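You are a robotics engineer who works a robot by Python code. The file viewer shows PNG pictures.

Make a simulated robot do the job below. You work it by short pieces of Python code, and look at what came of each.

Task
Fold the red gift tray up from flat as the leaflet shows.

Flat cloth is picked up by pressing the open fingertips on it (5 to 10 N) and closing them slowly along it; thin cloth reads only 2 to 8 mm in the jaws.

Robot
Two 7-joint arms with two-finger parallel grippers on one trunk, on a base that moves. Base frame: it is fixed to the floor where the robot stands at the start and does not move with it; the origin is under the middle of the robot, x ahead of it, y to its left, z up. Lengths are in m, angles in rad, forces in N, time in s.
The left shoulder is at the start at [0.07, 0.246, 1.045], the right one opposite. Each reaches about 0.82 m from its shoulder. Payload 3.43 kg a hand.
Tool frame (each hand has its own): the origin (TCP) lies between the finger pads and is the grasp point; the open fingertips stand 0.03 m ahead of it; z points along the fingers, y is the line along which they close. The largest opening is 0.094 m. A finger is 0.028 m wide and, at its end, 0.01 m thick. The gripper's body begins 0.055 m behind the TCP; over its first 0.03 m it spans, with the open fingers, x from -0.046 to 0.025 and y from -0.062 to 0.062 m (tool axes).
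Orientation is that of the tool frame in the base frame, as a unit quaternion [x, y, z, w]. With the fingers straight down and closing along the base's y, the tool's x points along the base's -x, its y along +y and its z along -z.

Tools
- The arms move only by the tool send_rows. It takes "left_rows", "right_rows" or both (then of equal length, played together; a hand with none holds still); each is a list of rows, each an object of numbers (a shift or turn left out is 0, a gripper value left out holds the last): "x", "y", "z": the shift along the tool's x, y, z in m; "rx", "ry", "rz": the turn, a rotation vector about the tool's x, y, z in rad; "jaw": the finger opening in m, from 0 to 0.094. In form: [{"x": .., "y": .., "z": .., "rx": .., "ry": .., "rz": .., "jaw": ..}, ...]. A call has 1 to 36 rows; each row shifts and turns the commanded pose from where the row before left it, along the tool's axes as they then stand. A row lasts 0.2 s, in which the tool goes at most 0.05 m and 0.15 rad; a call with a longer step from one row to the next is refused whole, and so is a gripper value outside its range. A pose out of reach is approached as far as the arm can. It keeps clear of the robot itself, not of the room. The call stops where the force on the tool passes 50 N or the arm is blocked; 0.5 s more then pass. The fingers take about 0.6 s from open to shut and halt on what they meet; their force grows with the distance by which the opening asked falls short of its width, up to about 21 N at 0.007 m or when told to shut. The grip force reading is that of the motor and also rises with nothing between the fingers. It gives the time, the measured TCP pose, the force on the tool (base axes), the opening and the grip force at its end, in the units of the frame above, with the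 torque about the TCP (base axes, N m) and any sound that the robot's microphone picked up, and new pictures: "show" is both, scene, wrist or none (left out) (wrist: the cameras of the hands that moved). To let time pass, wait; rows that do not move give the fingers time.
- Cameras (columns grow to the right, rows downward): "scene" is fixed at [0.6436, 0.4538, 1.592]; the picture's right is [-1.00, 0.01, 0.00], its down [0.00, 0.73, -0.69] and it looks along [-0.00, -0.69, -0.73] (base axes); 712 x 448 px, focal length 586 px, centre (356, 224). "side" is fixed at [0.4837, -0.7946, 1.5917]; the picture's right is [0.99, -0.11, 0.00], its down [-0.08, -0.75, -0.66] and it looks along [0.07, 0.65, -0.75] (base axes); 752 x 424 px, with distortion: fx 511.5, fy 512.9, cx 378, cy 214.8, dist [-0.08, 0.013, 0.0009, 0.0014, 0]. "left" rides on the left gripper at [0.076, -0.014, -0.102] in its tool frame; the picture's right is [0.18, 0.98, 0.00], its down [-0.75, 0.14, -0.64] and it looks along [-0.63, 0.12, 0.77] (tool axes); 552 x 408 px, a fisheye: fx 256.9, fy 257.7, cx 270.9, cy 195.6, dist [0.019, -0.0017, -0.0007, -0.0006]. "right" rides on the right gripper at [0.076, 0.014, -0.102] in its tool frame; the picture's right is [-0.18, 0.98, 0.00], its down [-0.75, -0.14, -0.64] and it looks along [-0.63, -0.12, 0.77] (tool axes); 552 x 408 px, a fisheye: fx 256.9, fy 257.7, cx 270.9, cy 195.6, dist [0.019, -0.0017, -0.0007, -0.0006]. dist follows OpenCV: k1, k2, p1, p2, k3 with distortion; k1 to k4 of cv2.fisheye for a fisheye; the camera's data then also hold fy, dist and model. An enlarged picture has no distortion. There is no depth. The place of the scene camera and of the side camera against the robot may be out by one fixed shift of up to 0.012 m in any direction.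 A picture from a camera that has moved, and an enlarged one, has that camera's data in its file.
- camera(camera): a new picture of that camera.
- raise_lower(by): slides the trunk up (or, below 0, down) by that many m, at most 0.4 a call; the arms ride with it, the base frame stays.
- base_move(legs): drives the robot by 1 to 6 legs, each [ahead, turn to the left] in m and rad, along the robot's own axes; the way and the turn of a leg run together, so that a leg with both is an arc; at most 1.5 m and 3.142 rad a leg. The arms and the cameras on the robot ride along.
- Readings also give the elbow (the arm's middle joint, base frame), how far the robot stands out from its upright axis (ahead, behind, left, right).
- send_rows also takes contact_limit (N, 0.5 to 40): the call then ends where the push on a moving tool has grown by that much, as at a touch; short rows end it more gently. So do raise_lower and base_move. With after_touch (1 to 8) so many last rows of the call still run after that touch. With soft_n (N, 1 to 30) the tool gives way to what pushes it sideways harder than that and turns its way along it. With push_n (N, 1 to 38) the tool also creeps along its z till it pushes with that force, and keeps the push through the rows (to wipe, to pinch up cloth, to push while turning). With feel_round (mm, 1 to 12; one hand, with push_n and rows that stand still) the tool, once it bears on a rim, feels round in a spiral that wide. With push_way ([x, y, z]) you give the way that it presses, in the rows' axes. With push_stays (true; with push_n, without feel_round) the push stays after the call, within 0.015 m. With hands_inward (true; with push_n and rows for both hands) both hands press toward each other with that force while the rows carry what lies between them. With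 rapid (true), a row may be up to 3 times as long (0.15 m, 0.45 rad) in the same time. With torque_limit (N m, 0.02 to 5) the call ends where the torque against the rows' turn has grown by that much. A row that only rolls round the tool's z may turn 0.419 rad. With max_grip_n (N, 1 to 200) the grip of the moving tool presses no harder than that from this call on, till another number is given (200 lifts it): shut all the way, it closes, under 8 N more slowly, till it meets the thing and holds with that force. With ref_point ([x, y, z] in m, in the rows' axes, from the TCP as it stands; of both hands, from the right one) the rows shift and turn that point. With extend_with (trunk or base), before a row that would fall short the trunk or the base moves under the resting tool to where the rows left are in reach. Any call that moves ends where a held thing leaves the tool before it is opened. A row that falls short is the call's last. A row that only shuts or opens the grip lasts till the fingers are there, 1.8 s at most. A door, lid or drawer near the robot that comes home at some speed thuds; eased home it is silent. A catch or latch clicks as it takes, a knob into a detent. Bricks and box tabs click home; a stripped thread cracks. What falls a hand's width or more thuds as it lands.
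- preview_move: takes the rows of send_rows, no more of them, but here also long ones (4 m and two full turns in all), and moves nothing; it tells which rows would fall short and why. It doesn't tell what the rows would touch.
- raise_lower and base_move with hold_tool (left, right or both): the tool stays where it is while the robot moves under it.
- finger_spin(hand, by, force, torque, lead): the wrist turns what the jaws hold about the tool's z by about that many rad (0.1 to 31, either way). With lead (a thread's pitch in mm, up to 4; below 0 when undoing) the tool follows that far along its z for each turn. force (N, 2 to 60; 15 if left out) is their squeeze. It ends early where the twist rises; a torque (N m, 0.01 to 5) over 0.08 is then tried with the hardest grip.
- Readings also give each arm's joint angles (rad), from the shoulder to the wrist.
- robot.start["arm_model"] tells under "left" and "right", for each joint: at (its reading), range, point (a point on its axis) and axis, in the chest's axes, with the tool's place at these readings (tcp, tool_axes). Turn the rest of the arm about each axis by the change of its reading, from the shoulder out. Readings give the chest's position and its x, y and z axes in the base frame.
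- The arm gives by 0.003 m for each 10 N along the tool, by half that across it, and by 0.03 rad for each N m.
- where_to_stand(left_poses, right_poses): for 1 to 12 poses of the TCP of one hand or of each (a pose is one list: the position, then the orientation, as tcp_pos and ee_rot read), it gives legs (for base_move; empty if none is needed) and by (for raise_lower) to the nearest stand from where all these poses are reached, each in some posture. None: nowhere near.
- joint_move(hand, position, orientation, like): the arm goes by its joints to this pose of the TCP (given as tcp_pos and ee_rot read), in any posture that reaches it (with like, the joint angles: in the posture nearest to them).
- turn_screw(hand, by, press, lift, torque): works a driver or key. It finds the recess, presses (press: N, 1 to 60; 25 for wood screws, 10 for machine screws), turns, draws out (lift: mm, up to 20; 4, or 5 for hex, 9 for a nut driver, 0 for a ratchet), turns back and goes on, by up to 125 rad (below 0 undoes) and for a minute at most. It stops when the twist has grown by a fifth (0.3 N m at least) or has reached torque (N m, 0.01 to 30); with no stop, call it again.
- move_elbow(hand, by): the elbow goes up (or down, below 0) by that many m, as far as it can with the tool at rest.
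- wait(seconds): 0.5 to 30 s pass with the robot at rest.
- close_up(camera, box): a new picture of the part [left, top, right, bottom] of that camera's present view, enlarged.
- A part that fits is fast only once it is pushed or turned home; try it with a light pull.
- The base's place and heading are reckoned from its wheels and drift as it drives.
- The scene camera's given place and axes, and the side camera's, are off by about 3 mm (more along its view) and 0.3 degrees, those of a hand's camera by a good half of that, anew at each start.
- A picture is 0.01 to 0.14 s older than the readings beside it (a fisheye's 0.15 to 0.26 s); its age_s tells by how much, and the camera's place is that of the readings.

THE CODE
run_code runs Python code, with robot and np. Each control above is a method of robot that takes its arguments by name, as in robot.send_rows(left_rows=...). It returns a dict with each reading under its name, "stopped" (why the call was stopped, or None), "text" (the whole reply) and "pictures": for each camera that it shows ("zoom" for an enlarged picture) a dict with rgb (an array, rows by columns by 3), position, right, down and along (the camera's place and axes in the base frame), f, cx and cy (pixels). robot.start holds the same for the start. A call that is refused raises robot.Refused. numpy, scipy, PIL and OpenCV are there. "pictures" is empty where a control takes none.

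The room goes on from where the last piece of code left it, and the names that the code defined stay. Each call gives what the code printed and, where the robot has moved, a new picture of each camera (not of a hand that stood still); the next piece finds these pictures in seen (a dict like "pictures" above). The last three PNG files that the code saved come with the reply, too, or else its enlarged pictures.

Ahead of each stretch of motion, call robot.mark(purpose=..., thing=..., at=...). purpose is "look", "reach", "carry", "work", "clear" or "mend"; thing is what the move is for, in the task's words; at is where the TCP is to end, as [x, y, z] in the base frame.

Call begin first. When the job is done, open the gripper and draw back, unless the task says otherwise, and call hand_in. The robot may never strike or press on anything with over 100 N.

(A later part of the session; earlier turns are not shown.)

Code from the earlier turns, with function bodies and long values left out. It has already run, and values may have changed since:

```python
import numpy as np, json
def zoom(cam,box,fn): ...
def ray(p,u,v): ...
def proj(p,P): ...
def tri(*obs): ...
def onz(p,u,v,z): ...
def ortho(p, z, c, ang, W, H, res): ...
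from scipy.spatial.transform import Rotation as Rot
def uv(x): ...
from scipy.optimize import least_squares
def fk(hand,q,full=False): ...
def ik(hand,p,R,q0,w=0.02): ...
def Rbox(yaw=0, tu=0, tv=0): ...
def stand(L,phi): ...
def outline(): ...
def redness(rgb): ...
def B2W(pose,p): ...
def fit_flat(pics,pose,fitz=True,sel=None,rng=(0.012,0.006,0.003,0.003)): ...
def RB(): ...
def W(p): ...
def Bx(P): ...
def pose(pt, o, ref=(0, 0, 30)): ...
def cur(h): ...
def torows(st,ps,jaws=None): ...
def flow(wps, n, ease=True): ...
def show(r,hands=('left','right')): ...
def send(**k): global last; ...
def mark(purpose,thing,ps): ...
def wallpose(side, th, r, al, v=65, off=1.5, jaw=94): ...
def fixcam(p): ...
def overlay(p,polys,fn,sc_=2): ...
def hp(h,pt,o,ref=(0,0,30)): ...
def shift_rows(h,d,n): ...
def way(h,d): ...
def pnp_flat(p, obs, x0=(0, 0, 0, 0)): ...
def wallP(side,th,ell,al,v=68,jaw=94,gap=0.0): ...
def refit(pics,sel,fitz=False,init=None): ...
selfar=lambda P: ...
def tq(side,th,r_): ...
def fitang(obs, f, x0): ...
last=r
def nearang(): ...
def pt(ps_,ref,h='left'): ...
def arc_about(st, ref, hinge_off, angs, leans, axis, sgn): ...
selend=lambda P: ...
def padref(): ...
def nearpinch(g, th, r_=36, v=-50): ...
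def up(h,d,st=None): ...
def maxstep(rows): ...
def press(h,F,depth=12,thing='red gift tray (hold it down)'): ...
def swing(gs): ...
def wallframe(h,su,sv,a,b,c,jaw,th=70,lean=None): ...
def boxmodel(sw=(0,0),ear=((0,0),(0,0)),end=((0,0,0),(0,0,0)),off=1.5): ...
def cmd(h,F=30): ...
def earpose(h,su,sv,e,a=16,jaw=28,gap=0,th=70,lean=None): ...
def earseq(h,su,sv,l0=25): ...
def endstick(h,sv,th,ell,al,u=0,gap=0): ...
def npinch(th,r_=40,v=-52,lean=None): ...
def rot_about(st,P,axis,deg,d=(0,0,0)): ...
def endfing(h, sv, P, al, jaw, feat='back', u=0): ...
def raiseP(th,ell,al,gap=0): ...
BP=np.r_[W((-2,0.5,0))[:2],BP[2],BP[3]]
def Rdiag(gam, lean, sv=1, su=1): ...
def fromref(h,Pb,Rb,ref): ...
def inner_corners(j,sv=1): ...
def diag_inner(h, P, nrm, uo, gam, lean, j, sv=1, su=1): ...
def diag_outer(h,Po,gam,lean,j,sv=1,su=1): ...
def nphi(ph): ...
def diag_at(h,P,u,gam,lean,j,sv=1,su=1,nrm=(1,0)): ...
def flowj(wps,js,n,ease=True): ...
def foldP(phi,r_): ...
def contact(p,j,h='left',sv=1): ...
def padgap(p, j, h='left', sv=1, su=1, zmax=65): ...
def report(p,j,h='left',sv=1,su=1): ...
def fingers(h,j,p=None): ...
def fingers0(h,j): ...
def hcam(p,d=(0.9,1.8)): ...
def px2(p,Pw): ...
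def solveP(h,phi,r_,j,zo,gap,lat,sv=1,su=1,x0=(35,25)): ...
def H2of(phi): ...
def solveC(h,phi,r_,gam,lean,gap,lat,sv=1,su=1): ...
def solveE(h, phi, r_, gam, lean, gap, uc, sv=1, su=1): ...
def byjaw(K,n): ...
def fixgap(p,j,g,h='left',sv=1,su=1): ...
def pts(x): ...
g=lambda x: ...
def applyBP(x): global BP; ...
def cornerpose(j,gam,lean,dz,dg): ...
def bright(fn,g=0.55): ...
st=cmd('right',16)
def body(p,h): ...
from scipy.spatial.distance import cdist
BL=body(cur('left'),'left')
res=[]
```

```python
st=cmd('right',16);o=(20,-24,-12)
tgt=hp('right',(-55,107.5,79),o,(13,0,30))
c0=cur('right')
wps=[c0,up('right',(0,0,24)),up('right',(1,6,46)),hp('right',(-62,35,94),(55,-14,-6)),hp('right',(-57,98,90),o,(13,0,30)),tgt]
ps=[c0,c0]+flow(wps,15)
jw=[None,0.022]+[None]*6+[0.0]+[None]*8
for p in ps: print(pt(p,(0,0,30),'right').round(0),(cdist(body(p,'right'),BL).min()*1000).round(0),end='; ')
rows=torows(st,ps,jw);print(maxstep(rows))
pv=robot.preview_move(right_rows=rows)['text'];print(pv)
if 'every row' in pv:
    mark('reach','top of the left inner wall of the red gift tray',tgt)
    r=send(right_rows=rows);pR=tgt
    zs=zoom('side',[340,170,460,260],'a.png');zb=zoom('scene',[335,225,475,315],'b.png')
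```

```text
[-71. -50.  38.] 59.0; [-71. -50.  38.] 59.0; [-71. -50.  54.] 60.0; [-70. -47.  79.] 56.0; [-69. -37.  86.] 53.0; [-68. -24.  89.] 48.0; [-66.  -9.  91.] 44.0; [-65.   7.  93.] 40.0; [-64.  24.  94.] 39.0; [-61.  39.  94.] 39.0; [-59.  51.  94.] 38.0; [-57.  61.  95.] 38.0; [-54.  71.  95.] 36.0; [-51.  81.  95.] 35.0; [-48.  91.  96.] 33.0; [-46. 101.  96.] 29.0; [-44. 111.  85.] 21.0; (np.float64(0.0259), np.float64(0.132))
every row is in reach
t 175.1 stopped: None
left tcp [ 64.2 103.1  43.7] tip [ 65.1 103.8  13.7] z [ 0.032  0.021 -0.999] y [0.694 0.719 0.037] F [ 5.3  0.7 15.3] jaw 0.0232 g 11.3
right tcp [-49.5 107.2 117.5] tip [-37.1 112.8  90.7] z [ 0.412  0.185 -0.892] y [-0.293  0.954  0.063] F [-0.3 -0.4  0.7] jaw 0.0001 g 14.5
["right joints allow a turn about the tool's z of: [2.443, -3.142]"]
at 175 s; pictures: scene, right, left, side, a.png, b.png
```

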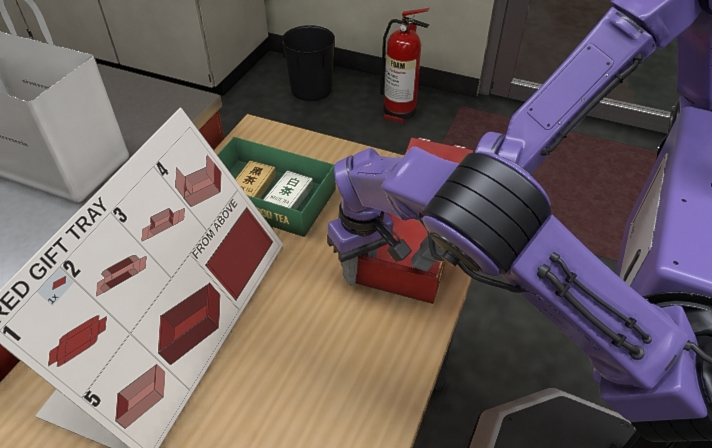

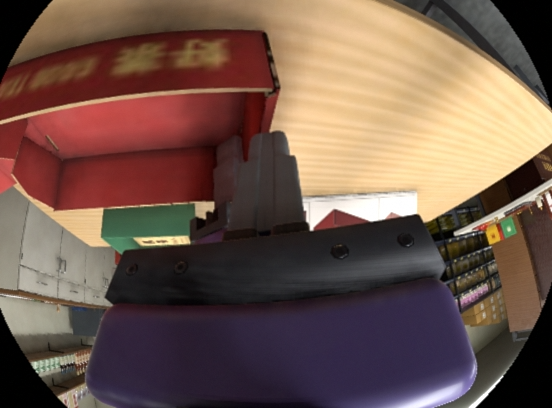

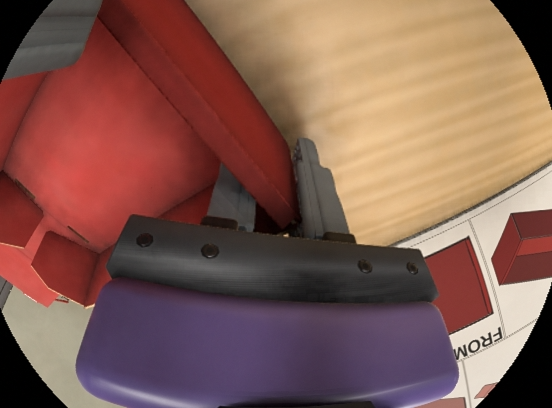

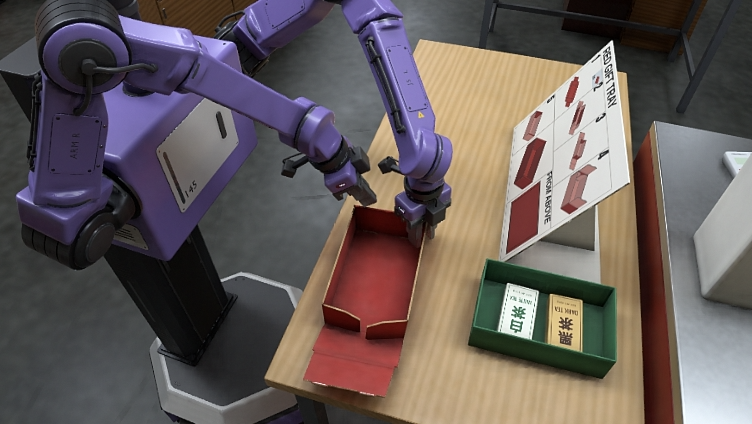

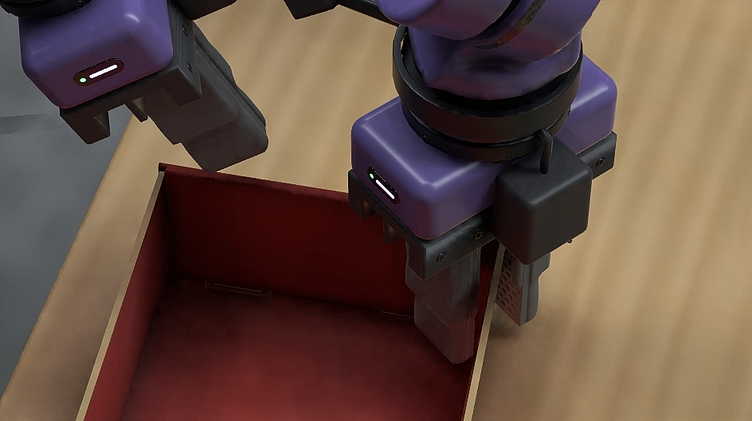

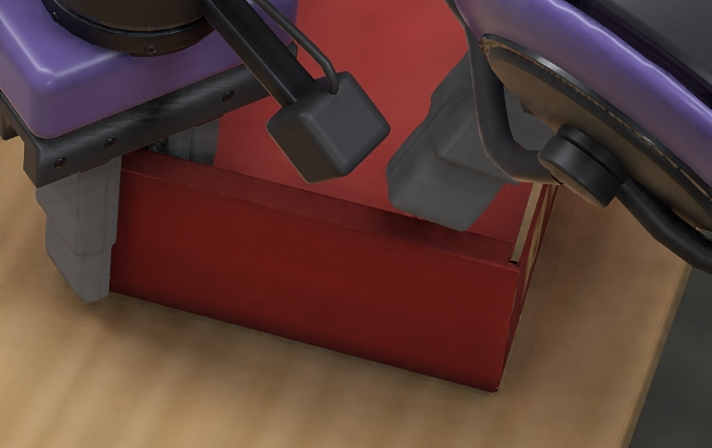

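```python
zs_=np.cumsum([4,4,2,2,2,2,2,2,2])
ps=[up('right',(0,0,-z),pR) for z in zs_]
mark('work','top of the left inner wall of the red gift tray (press the tabs home)',up('right',(0,0,-13),pR))
r=send(right_rows=torows(pR,ps),contact_limit=28)
zs=zoom('side',[365,225,413,252],'a.png');bright('a.png')
zr=zoom('right',[200,10,340,170],'b.png');bright('b.png',0.7)
```

```text
t 177.4 stopped: None
left tcp [ 64.8 103.2  40.4] tip [ 65.9 103.9  10.4] z [ 0.036  0.022 -0.999] y [0.695 0.718 0.041] F [7.4 2.1 9.7] jaw 0.0235 g 12.5
right tcp [-48.9 106.9 104.2] tip [-36.4 112.5  77.5] z [ 0.419  0.187 -0.889] y [-0.291  0.954  0.063] F [ 1.3 -3.6 23.8] jaw 0.0001 g 15.1
["right joints allow a turn about the tool's z of: [1.047, -4.712]"]
at 178 s; pictures: scene, right, side, a.png, b.png
```

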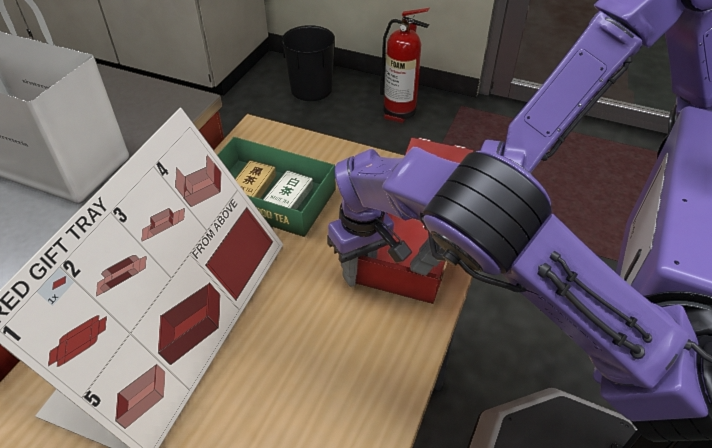

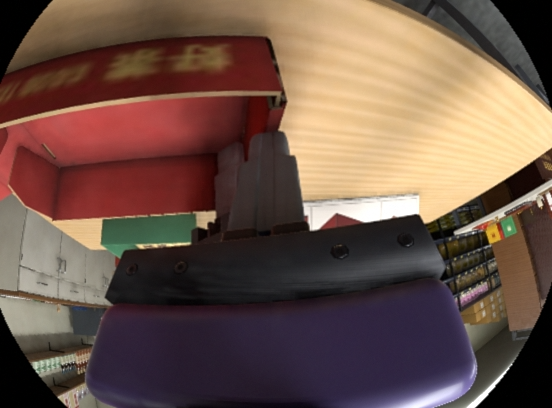

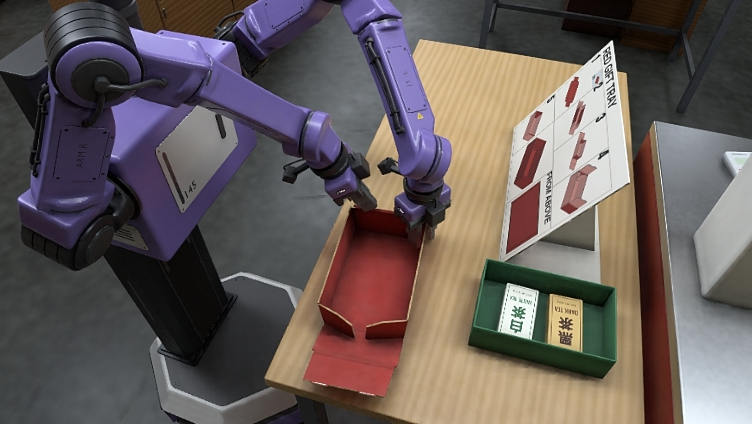

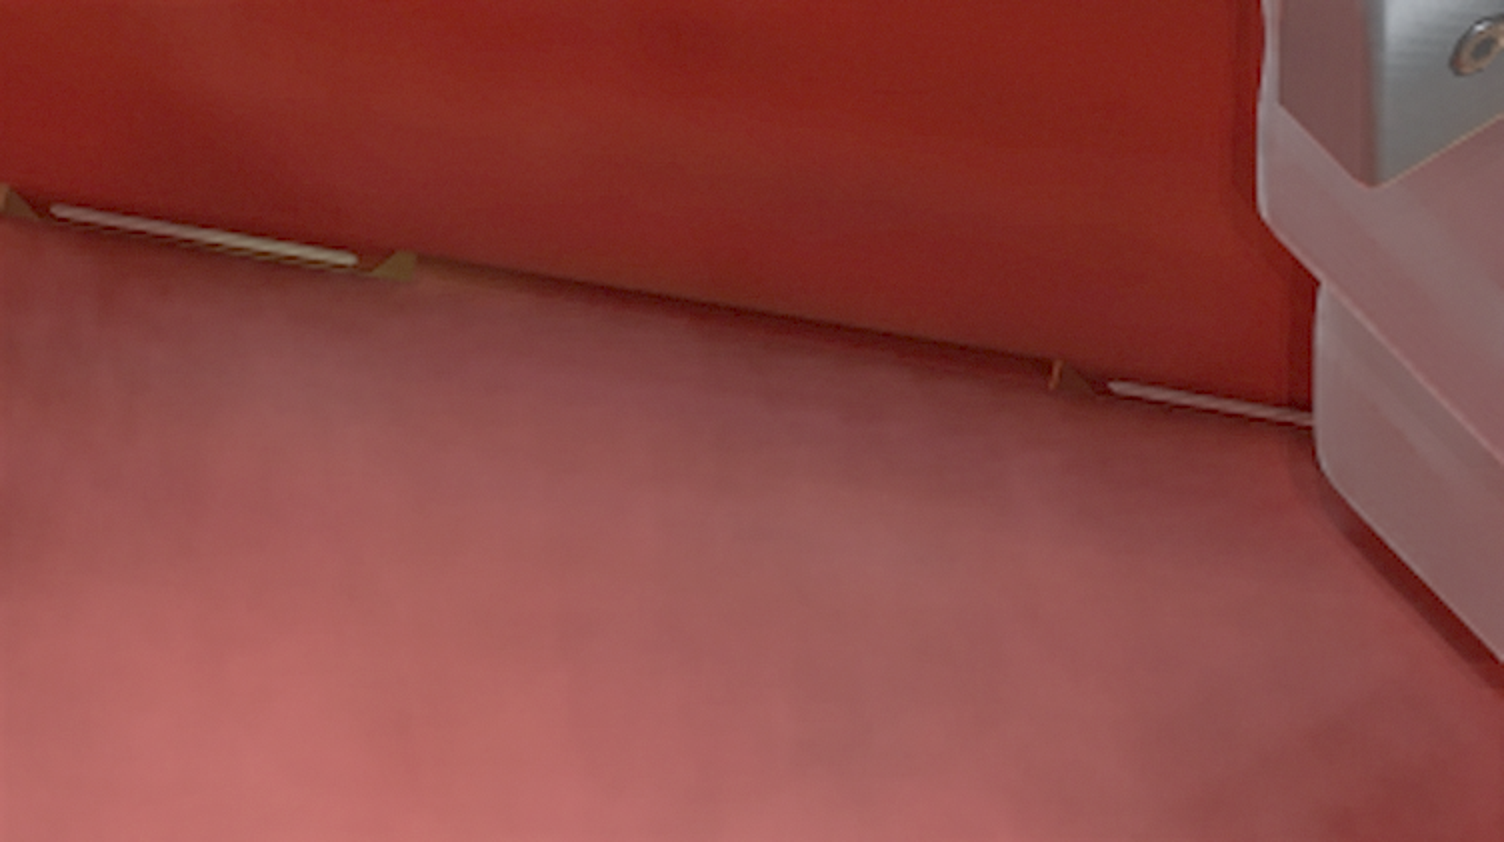

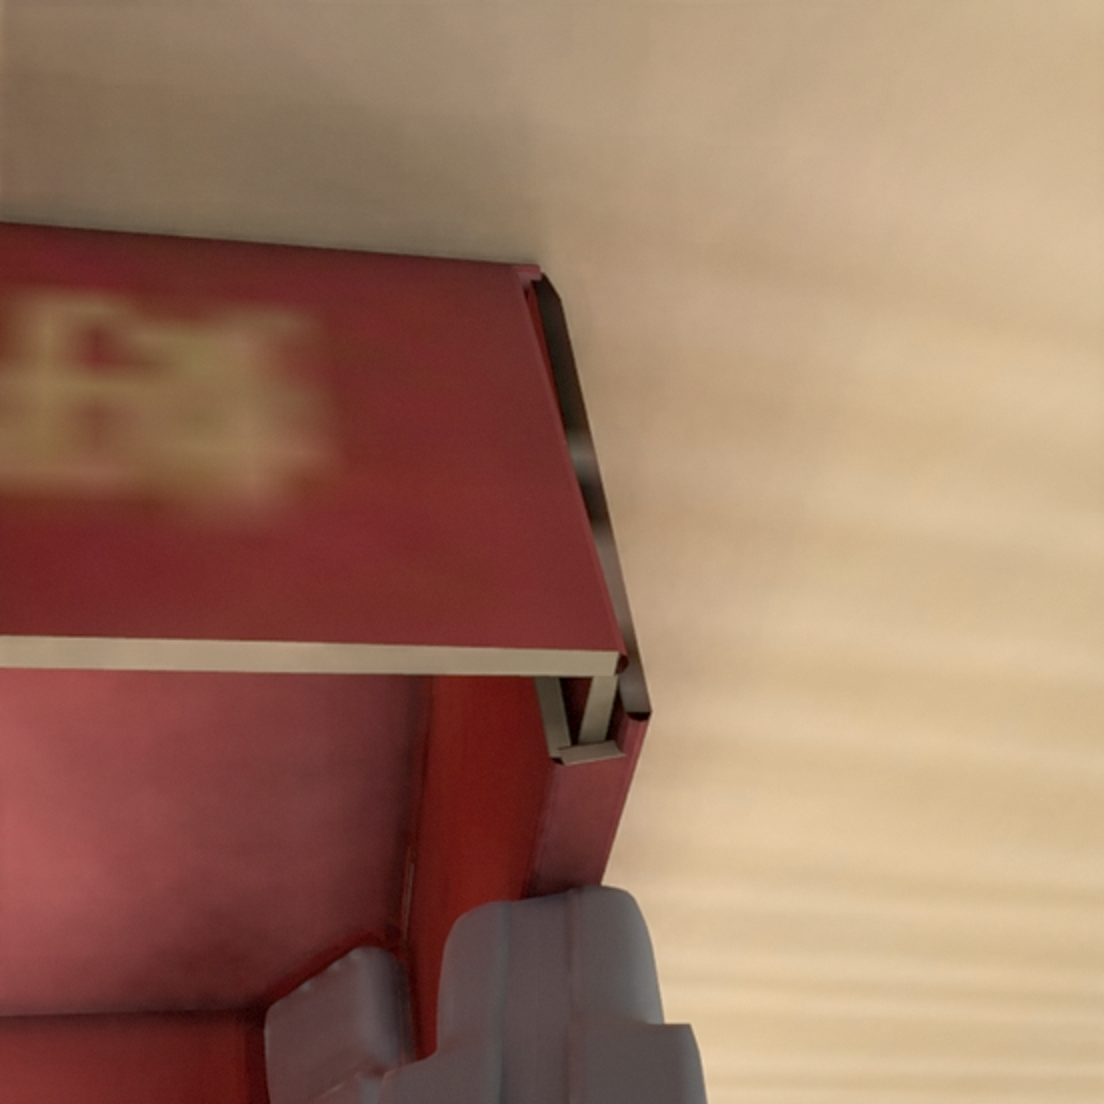

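```python
mark('work','top of the left inner wall of the red gift tray (press the tabs home)',up('right',(0,0,-2)))
r=send(right_rows=shift_rows('right',(0,0,-6),4),contact_limit=16)
zs=zoom('side',[365,225,413,252],'a.png');bright('a.png')
zr=zoom('right',[245,70,305,130],'b.png');bright('b.png',0.7)
```

```text
t 178.7 stopped: None
left tcp [ 64.6 103.2  40. ] tip [ 65.7 104.   10. ] z [ 0.037  0.024 -0.999] y [0.695 0.718 0.043] F [9.2 1.4 8.4] jaw 0.0236 g 12.4
right tcp [-47.8 106.4 104.3] tip [-35.  112.1  77.8] z [ 0.425  0.19  -0.885] y [-0.292  0.954  0.065] F [ 1.8 -3.8 37.4] jaw 0.0001 g 15.3
["right joints allow a turn about the tool's z of: [0.873, -4.712]"]
at 179 s; pictures: scene, side, a.png, b.png
```

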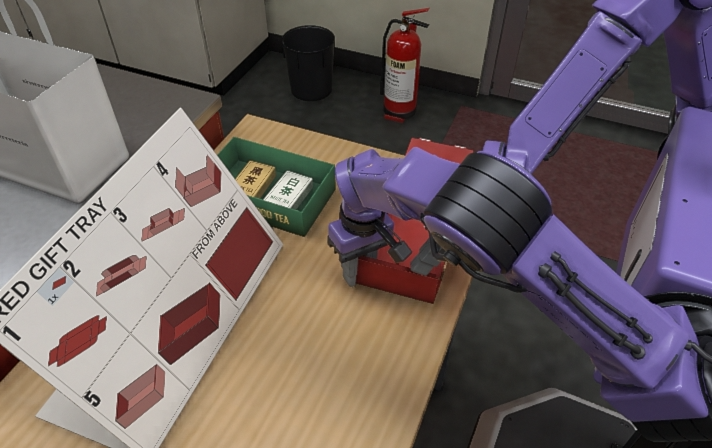

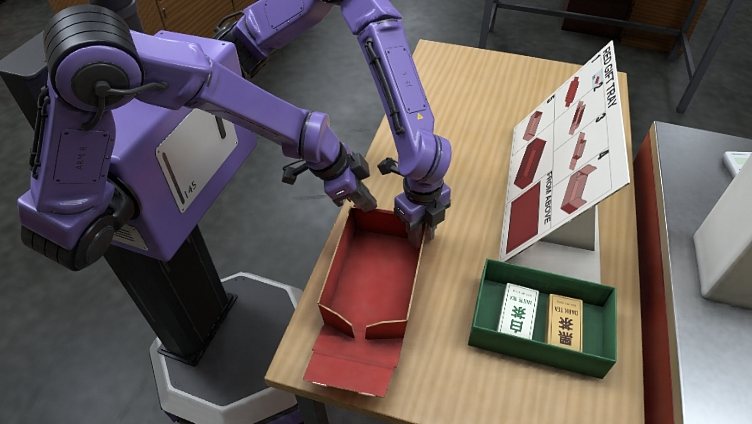

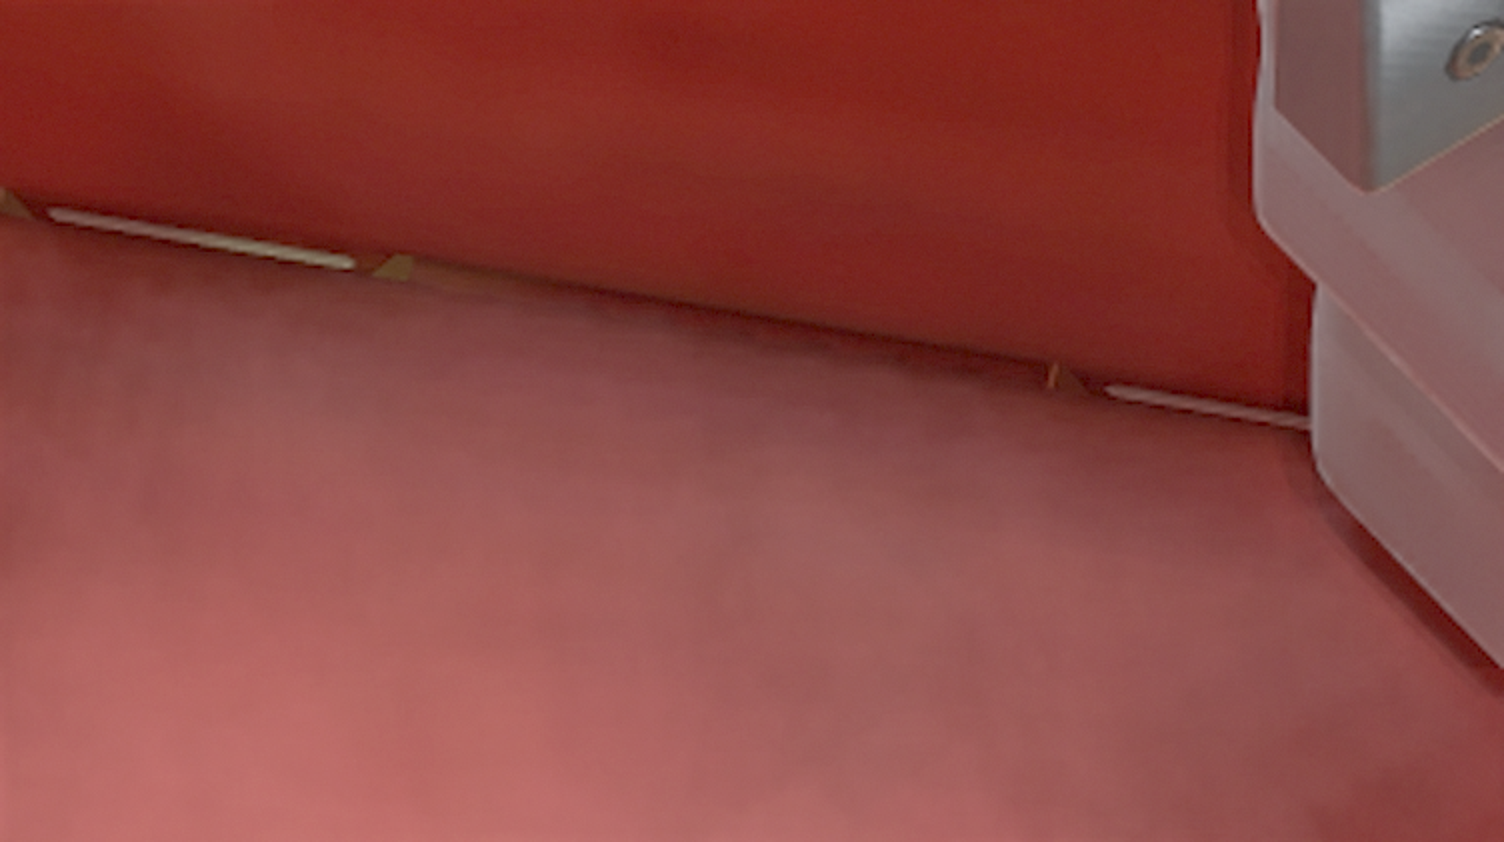

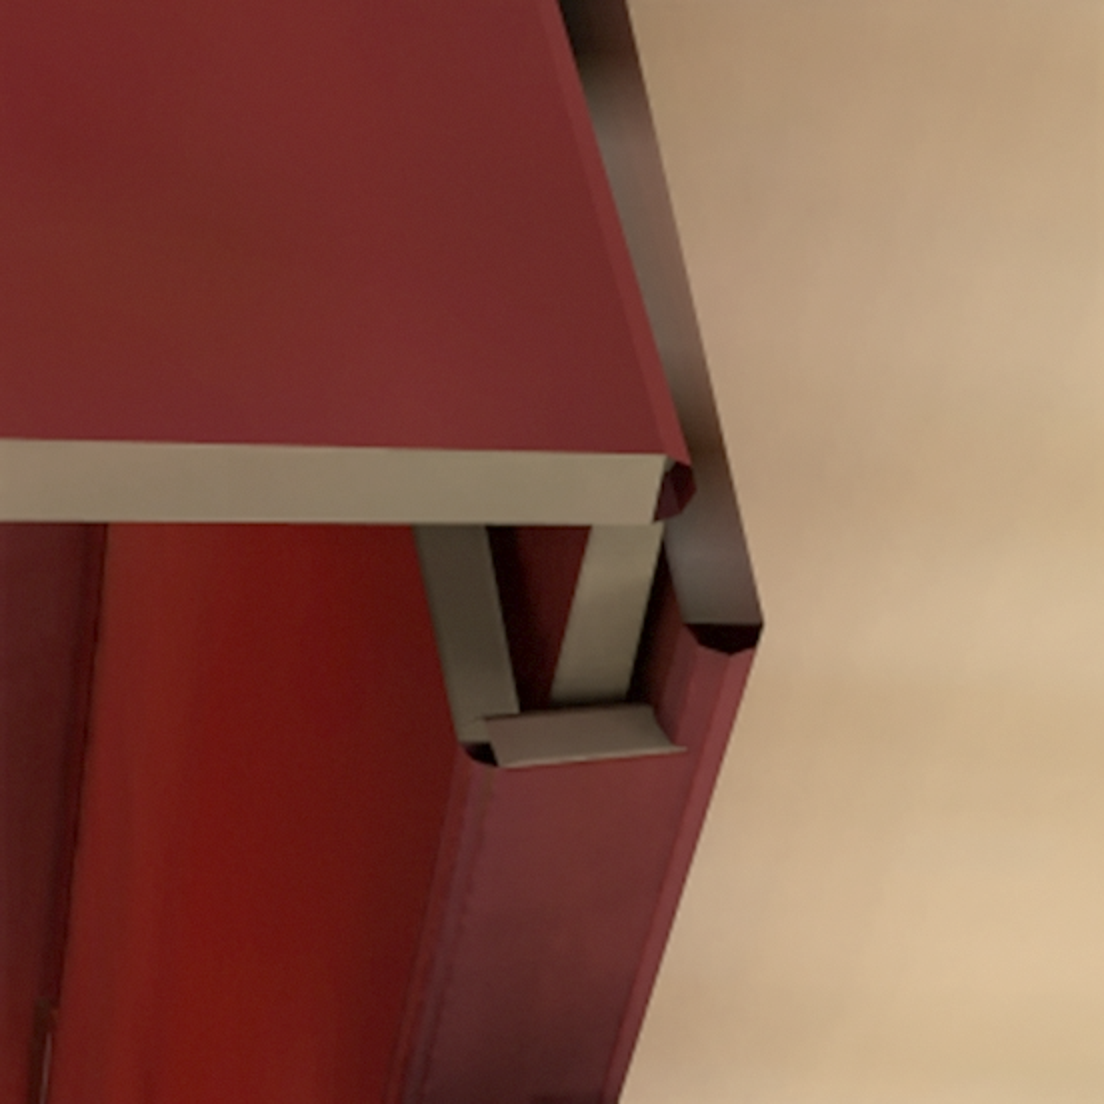

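```python
zr2=zoom('right',[200,10,340,170],'c.png');bright('c.png',0.7)
zw=zoom('right',[0,20,200,230],'a.png');bright('a.png',0.7)
def pts(x):
    nw,th,g1,g2=x[4:8]
    Mo=boxmodel(sw=(nw,86),end=((20,0,0),(th,g1,g2)),off=-1.5);Mi=boxmodel(sw=(nw,86),end=((20,0,0),(th,g1,g2)),off=1.5)
    Q=Rot.from_rotvec([0,0,np.radians(x[3])]).as_matrix();C=np.array([-70,115,0.])
    f=lambda P:W(Q@(np.array(P,float)-C)+C+x[:3])
    return [(zr,f(Mo['out1'][3]),(763,626)),(zr,f(Mi['out1'][3]),(685,624)),(zr,f(Mo['rim1'][0]),(686,748)),(zr,f(Mi['rim1'][0]),(648,703)),(zr,f(Mo['rim1'][3]),(498,767)),(zr,f(Mi['rim1'][3]),(484,717)),
      (zr,f(Mo['in1'][0]),(457,743)),(zr,f(Mo['sw0'][2]-[0,1.4,0]),(666,456)),(zr,f(Mi['sw0'][2]-[0,1.4,0]),(654,520)),
      (zr2,f(Mo['out1'][0]),(561,298)),(zr2,f(Mo['sw0'][3]),(520,265))]
g=lambda x:np.concatenate([px2(p,P)-px for p,P,px in pts(x)])
s=least_squares(g,[2,2,5,0,80,90,82,98],loss='soft_l1',f_scale=6);print(s.x.round(1));print(s.fun.round(0).reshape(-1,2).T)
```

```text
[  9.9   3.6  -3.2 -10.   85.5  89.6  78.3  83.3]
[[ -5. -10.   3.   9.  12.  -5.   0.   9.  -9. -11.   6.]
 [  6.  -2.   7. -16.   4. -15.  -0.  -6.   7.  -9.  12.]]
at 179 s; pictures: c.png, a.png
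```

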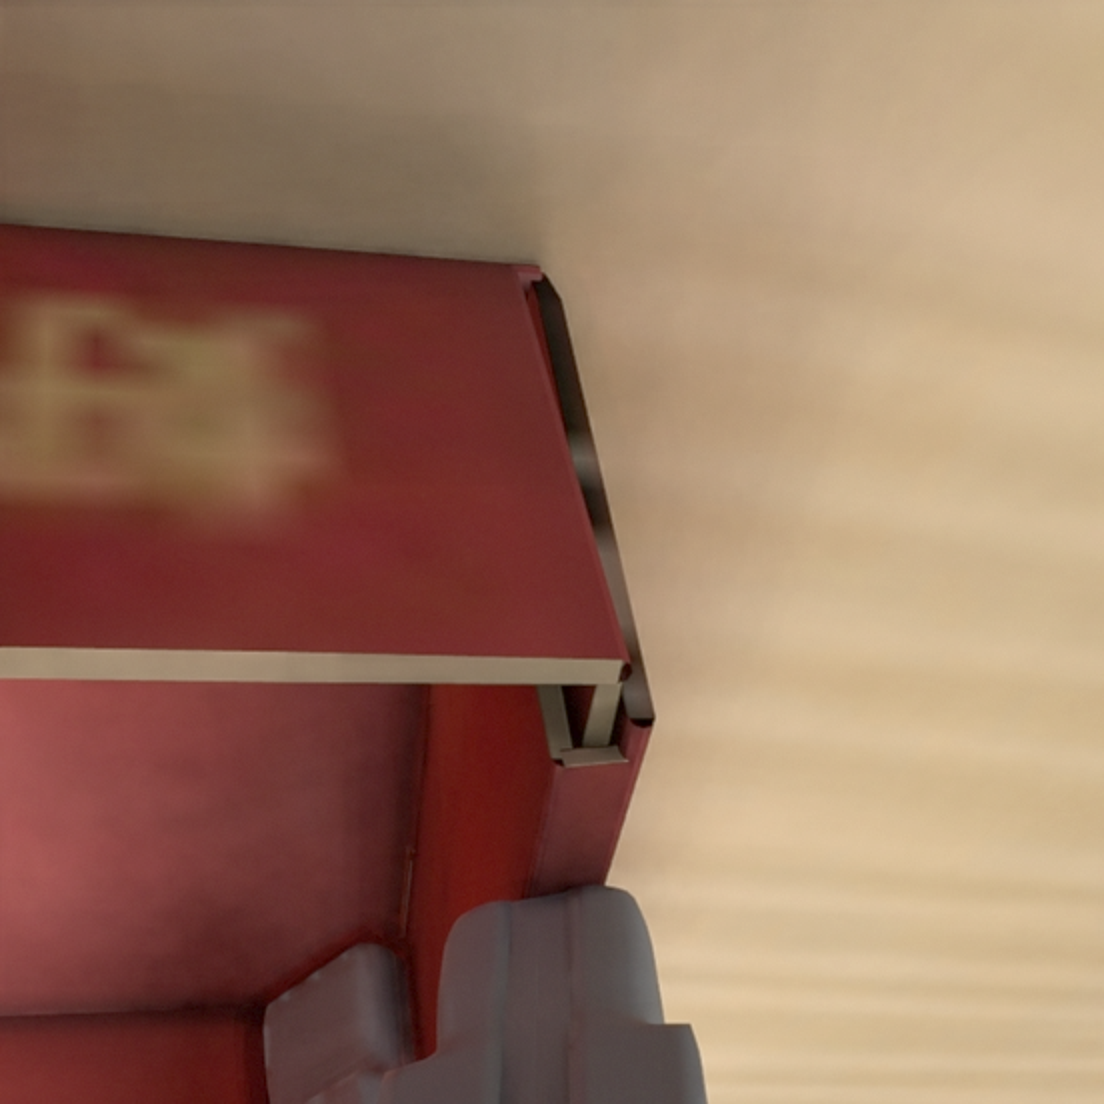

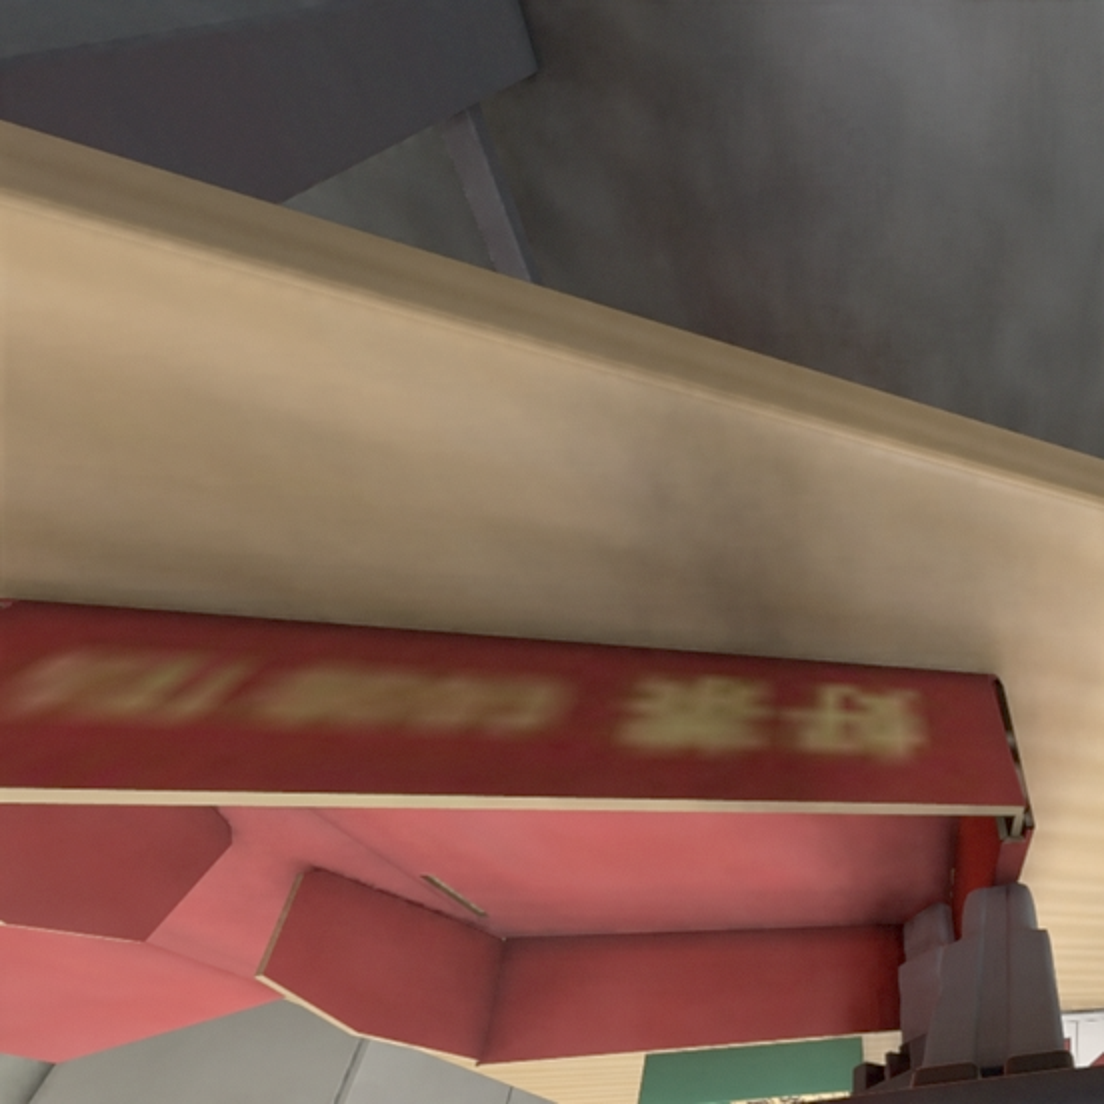

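```python
zb=zoom('scene',[335,235,465,315],'b0.png');zc=zoom('side',[300,270,440,405],'c0.png');zd=zoom('side',[335,195,435,255],'a0.png')
Mo=boxmodel(sw=(81,86),ear=((75,90),(70,90)),end=((22,0,0),(90,82,98)),off=0)
overlay(zb,{k:Mo[k] for k in('out1','rim1','sw0')},'b.png');overlay(zc,Mo,'c.png');overlay(zd,{k:Mo[k] for k in('in1','sw1','sw0','slot11','slot1-1')},'a.png')
```

```text
at 179 s; pictures: b.png, c.png, a.png
```

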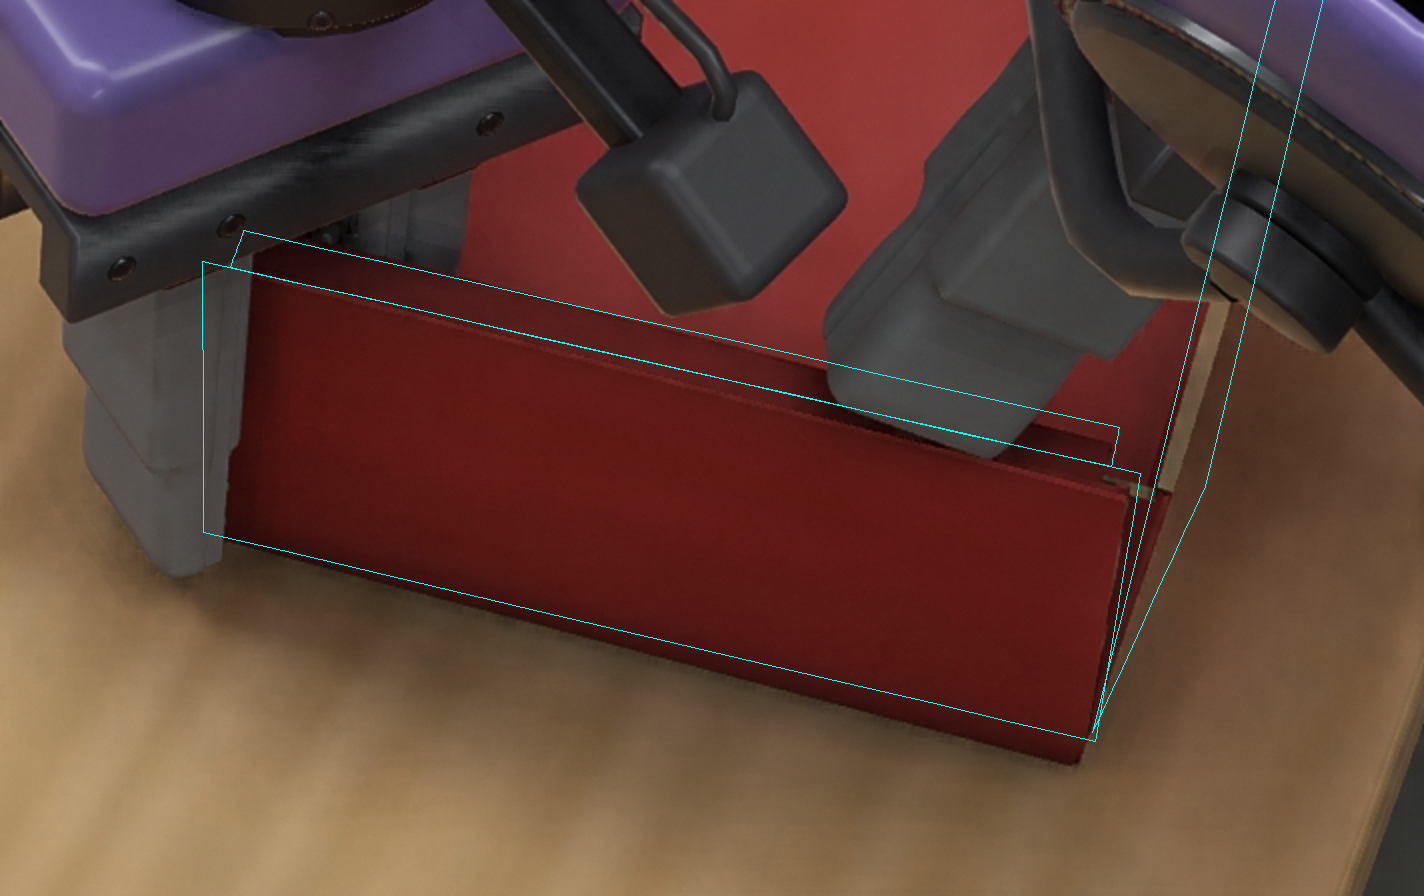

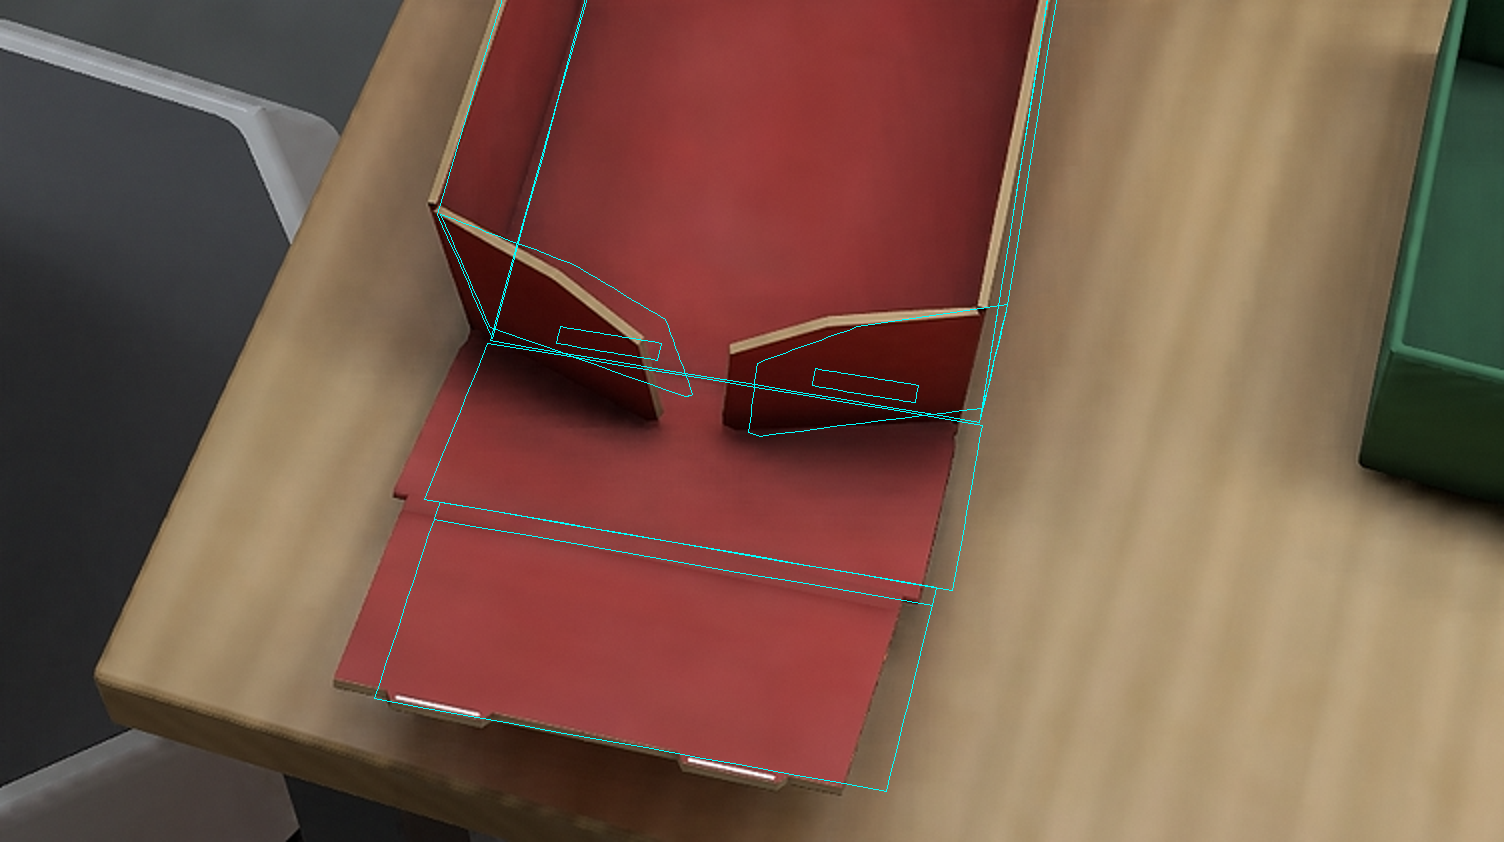

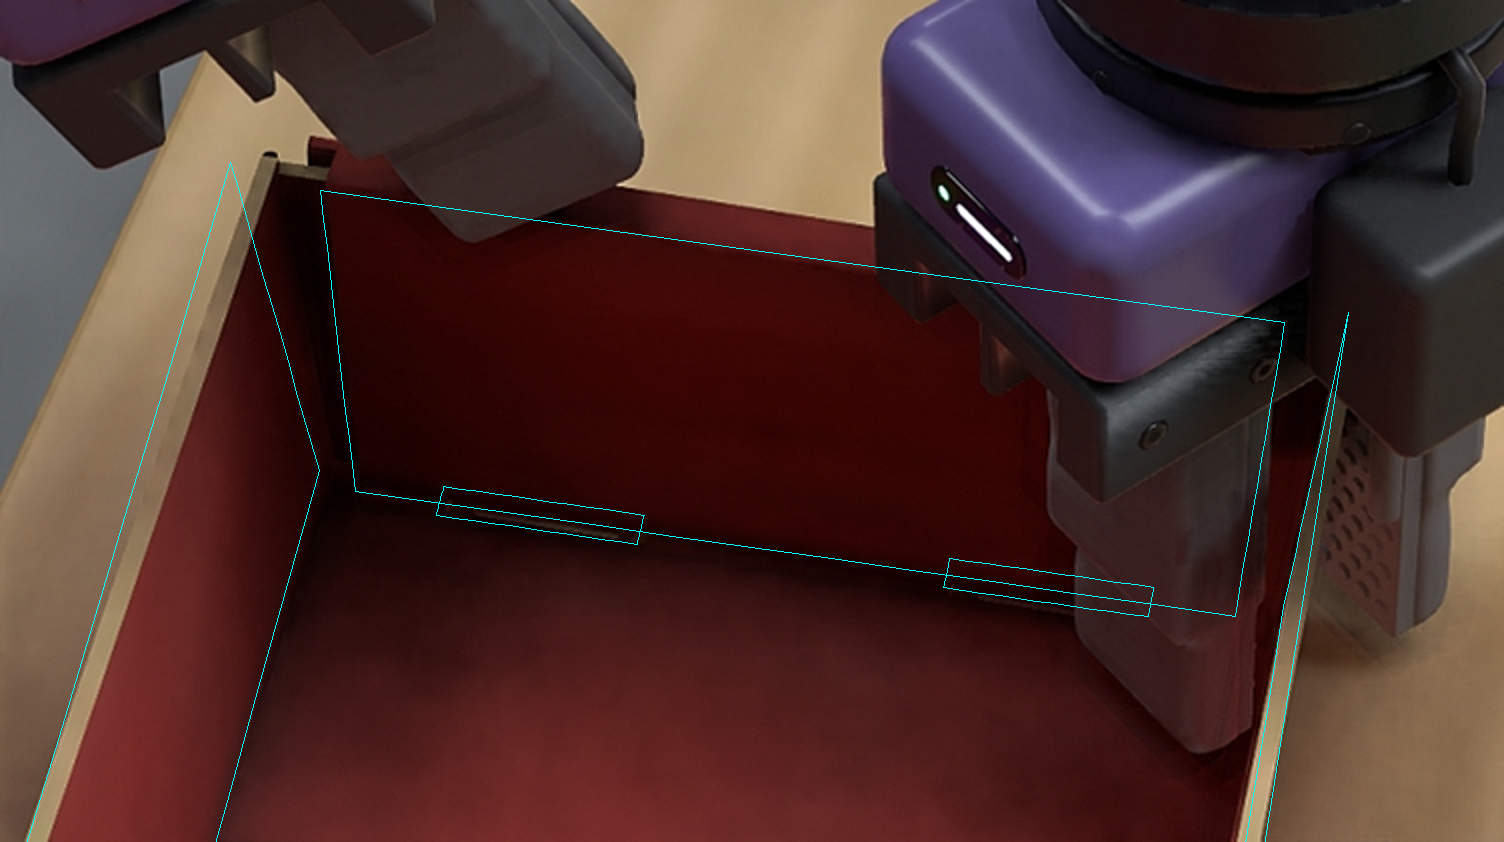

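```python
def pts(x):
    th,nw,fw,t0=x[3:7]
    a=dict(sw=(nw,fw),end=((t0,0,0),(th,85,95)))
    Mo=boxmodel(off=-1.5,**a);Mm=boxmodel(off=0,**a);Mi=boxmodel(off=1.5,**a)
    Q=Rot.from_rotvec([0,0,np.radians(x[2])]).as_matrix()
    f=lambda P:W(Q@np.array(P,float)+[x[0],x[1],0])
    return [(zb,f((-71.3,114.7,-2.6)),(1077,765)),(zb,f(Mo['out1'][3]),(1128,500)),(zb,f(Mm['sw0'][2]),(1164,492)),
            (zc,f(Mm['sw0'][1]),(433,203)),(zc,f(Mm['sw1'][1]),(982,307)),(zc,f(Mi['in0'][3]),(335,681)),(zc,f(Mi['in0'][2]),(843,787)),(zc,f(Mi['out0'][3]),(394,493)),(zc,f(Mi['out0'][2]),(921,598)),
            (zd,f(Mm['sw0'][2]),(270,154)),(zd,f(Mm['out1'][3]+[0,0,1]),(309,138)),(zs,f((-22.3,105.5,0)),(410,281)),(zs,f((22.3,105.5,0)),(1049,388))]
wt=np.repeat([1,1,1,2,2,1,1,1,1,.7,.7,.35,.35],2)
g=lambda x:np.concatenate([px2(fixcam(p),P)-px for p,P,px in pts(x)])*wt
s=least_squares(g,[-2,0,-2,90,84,86,20]);print(s.x.round(1));print((s.fun/wt).round(0).reshape(-1,2).T)
applyBP(s.x);print(BP);nw_=s.x[4]
def pts(x):
    nw,th,g1=x[3:6]
    Mo=boxmodel(sw=(nw,86),end=((20,0,0),(th,g1,180-g1)),off=-1.5);Mi=boxmodel(sw=(nw,86),end=((20,0,0),(th,g1,180-g1)),off=1.5)
    f=lambda P:W(np.array(P,float)+x[:3])
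    return [(zr,f(Mo['out1'][3]),(763,626)),(zr,f(Mi['out1'][3]),(685,624)),(zr,f(Mo['rim1'][0]),(686,748)),(zr,f(Mi['rim1'][0]),(648,703)),(zr,f(Mo['rim1'][3]),(498,767)),(zr,f(Mi['rim1'][3]),(484,717)),
      (zr,f(Mo['in1'][0]),(457,743)),(zr,f(Mo['sw0'][2]-[0,1.4,0]),(666,456)),(zr,f(Mi['sw0'][2]-[0,1.4,0]),(654,520)),
      (zr2,f(Mo['out1'][0]),(561,298)),(zr2,f(Mo['sw0'][3]),(520,265))]
g=lambda x:np.concatenate([px2(p,P)-px for p,P,px in pts(x)])
s=least_squares(g,[2,2,5,84,90,88],loss='soft_l1',f_scale=6);print(s.x.round(1));print(s.fun.round(0).reshape(-1,2).T)
Mo=boxmodel(sw=(s.x[3],86),ear=((75,90),(70,90)),end=((20,0,0),(s.x[4],s.x[5],180-s.x[5])),off=-1.5);Mi=boxmodel(sw=(s.x[3],86),ear=((75,90),(70,90)),end=((20,0,0),(s.x[4],s.x[5],180-s.x[5])),off=1.5)
M={k+'o':Mo[k]+s.x[:3] for k in('out1','rim1','in1','sw0','ear01')};M.update({k+'i':Mi[k]+s.x[:3] for k in('out1','rim1','in1','sw0','ear01')})
overlay(zr,M,'a.png');show(last)
```

```text
[-2.6  0.1 -1.9 89.2 84.7 86.3 21.2]
[[ 6. -3.  2. -0. -0.  1. -1.  3. -1.  3.  4. -1.  0.]
 [-3. -3. -2.  0.  1.  2.  5. -9. -7. -2. -4. -7. -6.]]
[ 0.5474 -0.2561 -0.3265  0.797 ]
[ 9.2  2.6 -4.  85.1 90.4 82.5]
[[-11. -19.   9.  22.   9.  -1.  -5.   2.  -3.  -5.  11.]
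 [  1.   2.   5. -16.   9.  -8.  -1.  -7.   7.  -7.  17.]]
t 178.7 stopped: None
left tcp [ 63.7 105.2  40. ] tip [ 64.7 106.   10. ] z [ 0.036  0.025 -0.999] y [0.671 0.74  0.043] F [9.1 1.7 8.4] jaw 0.0236 g 12.4
right tcp [-48.7 104.7 104.3] tip [-36.1 110.8  77.8] z [ 0.419  0.204 -0.885] y [-0.323  0.944  0.065] F [ 1.9 -3.8 37.4] jaw 0.0001 g 15.3
["right joints allow a turn about the tool's z of: [0.873, -4.712]"]
at 179 s; pictures: a.png
```

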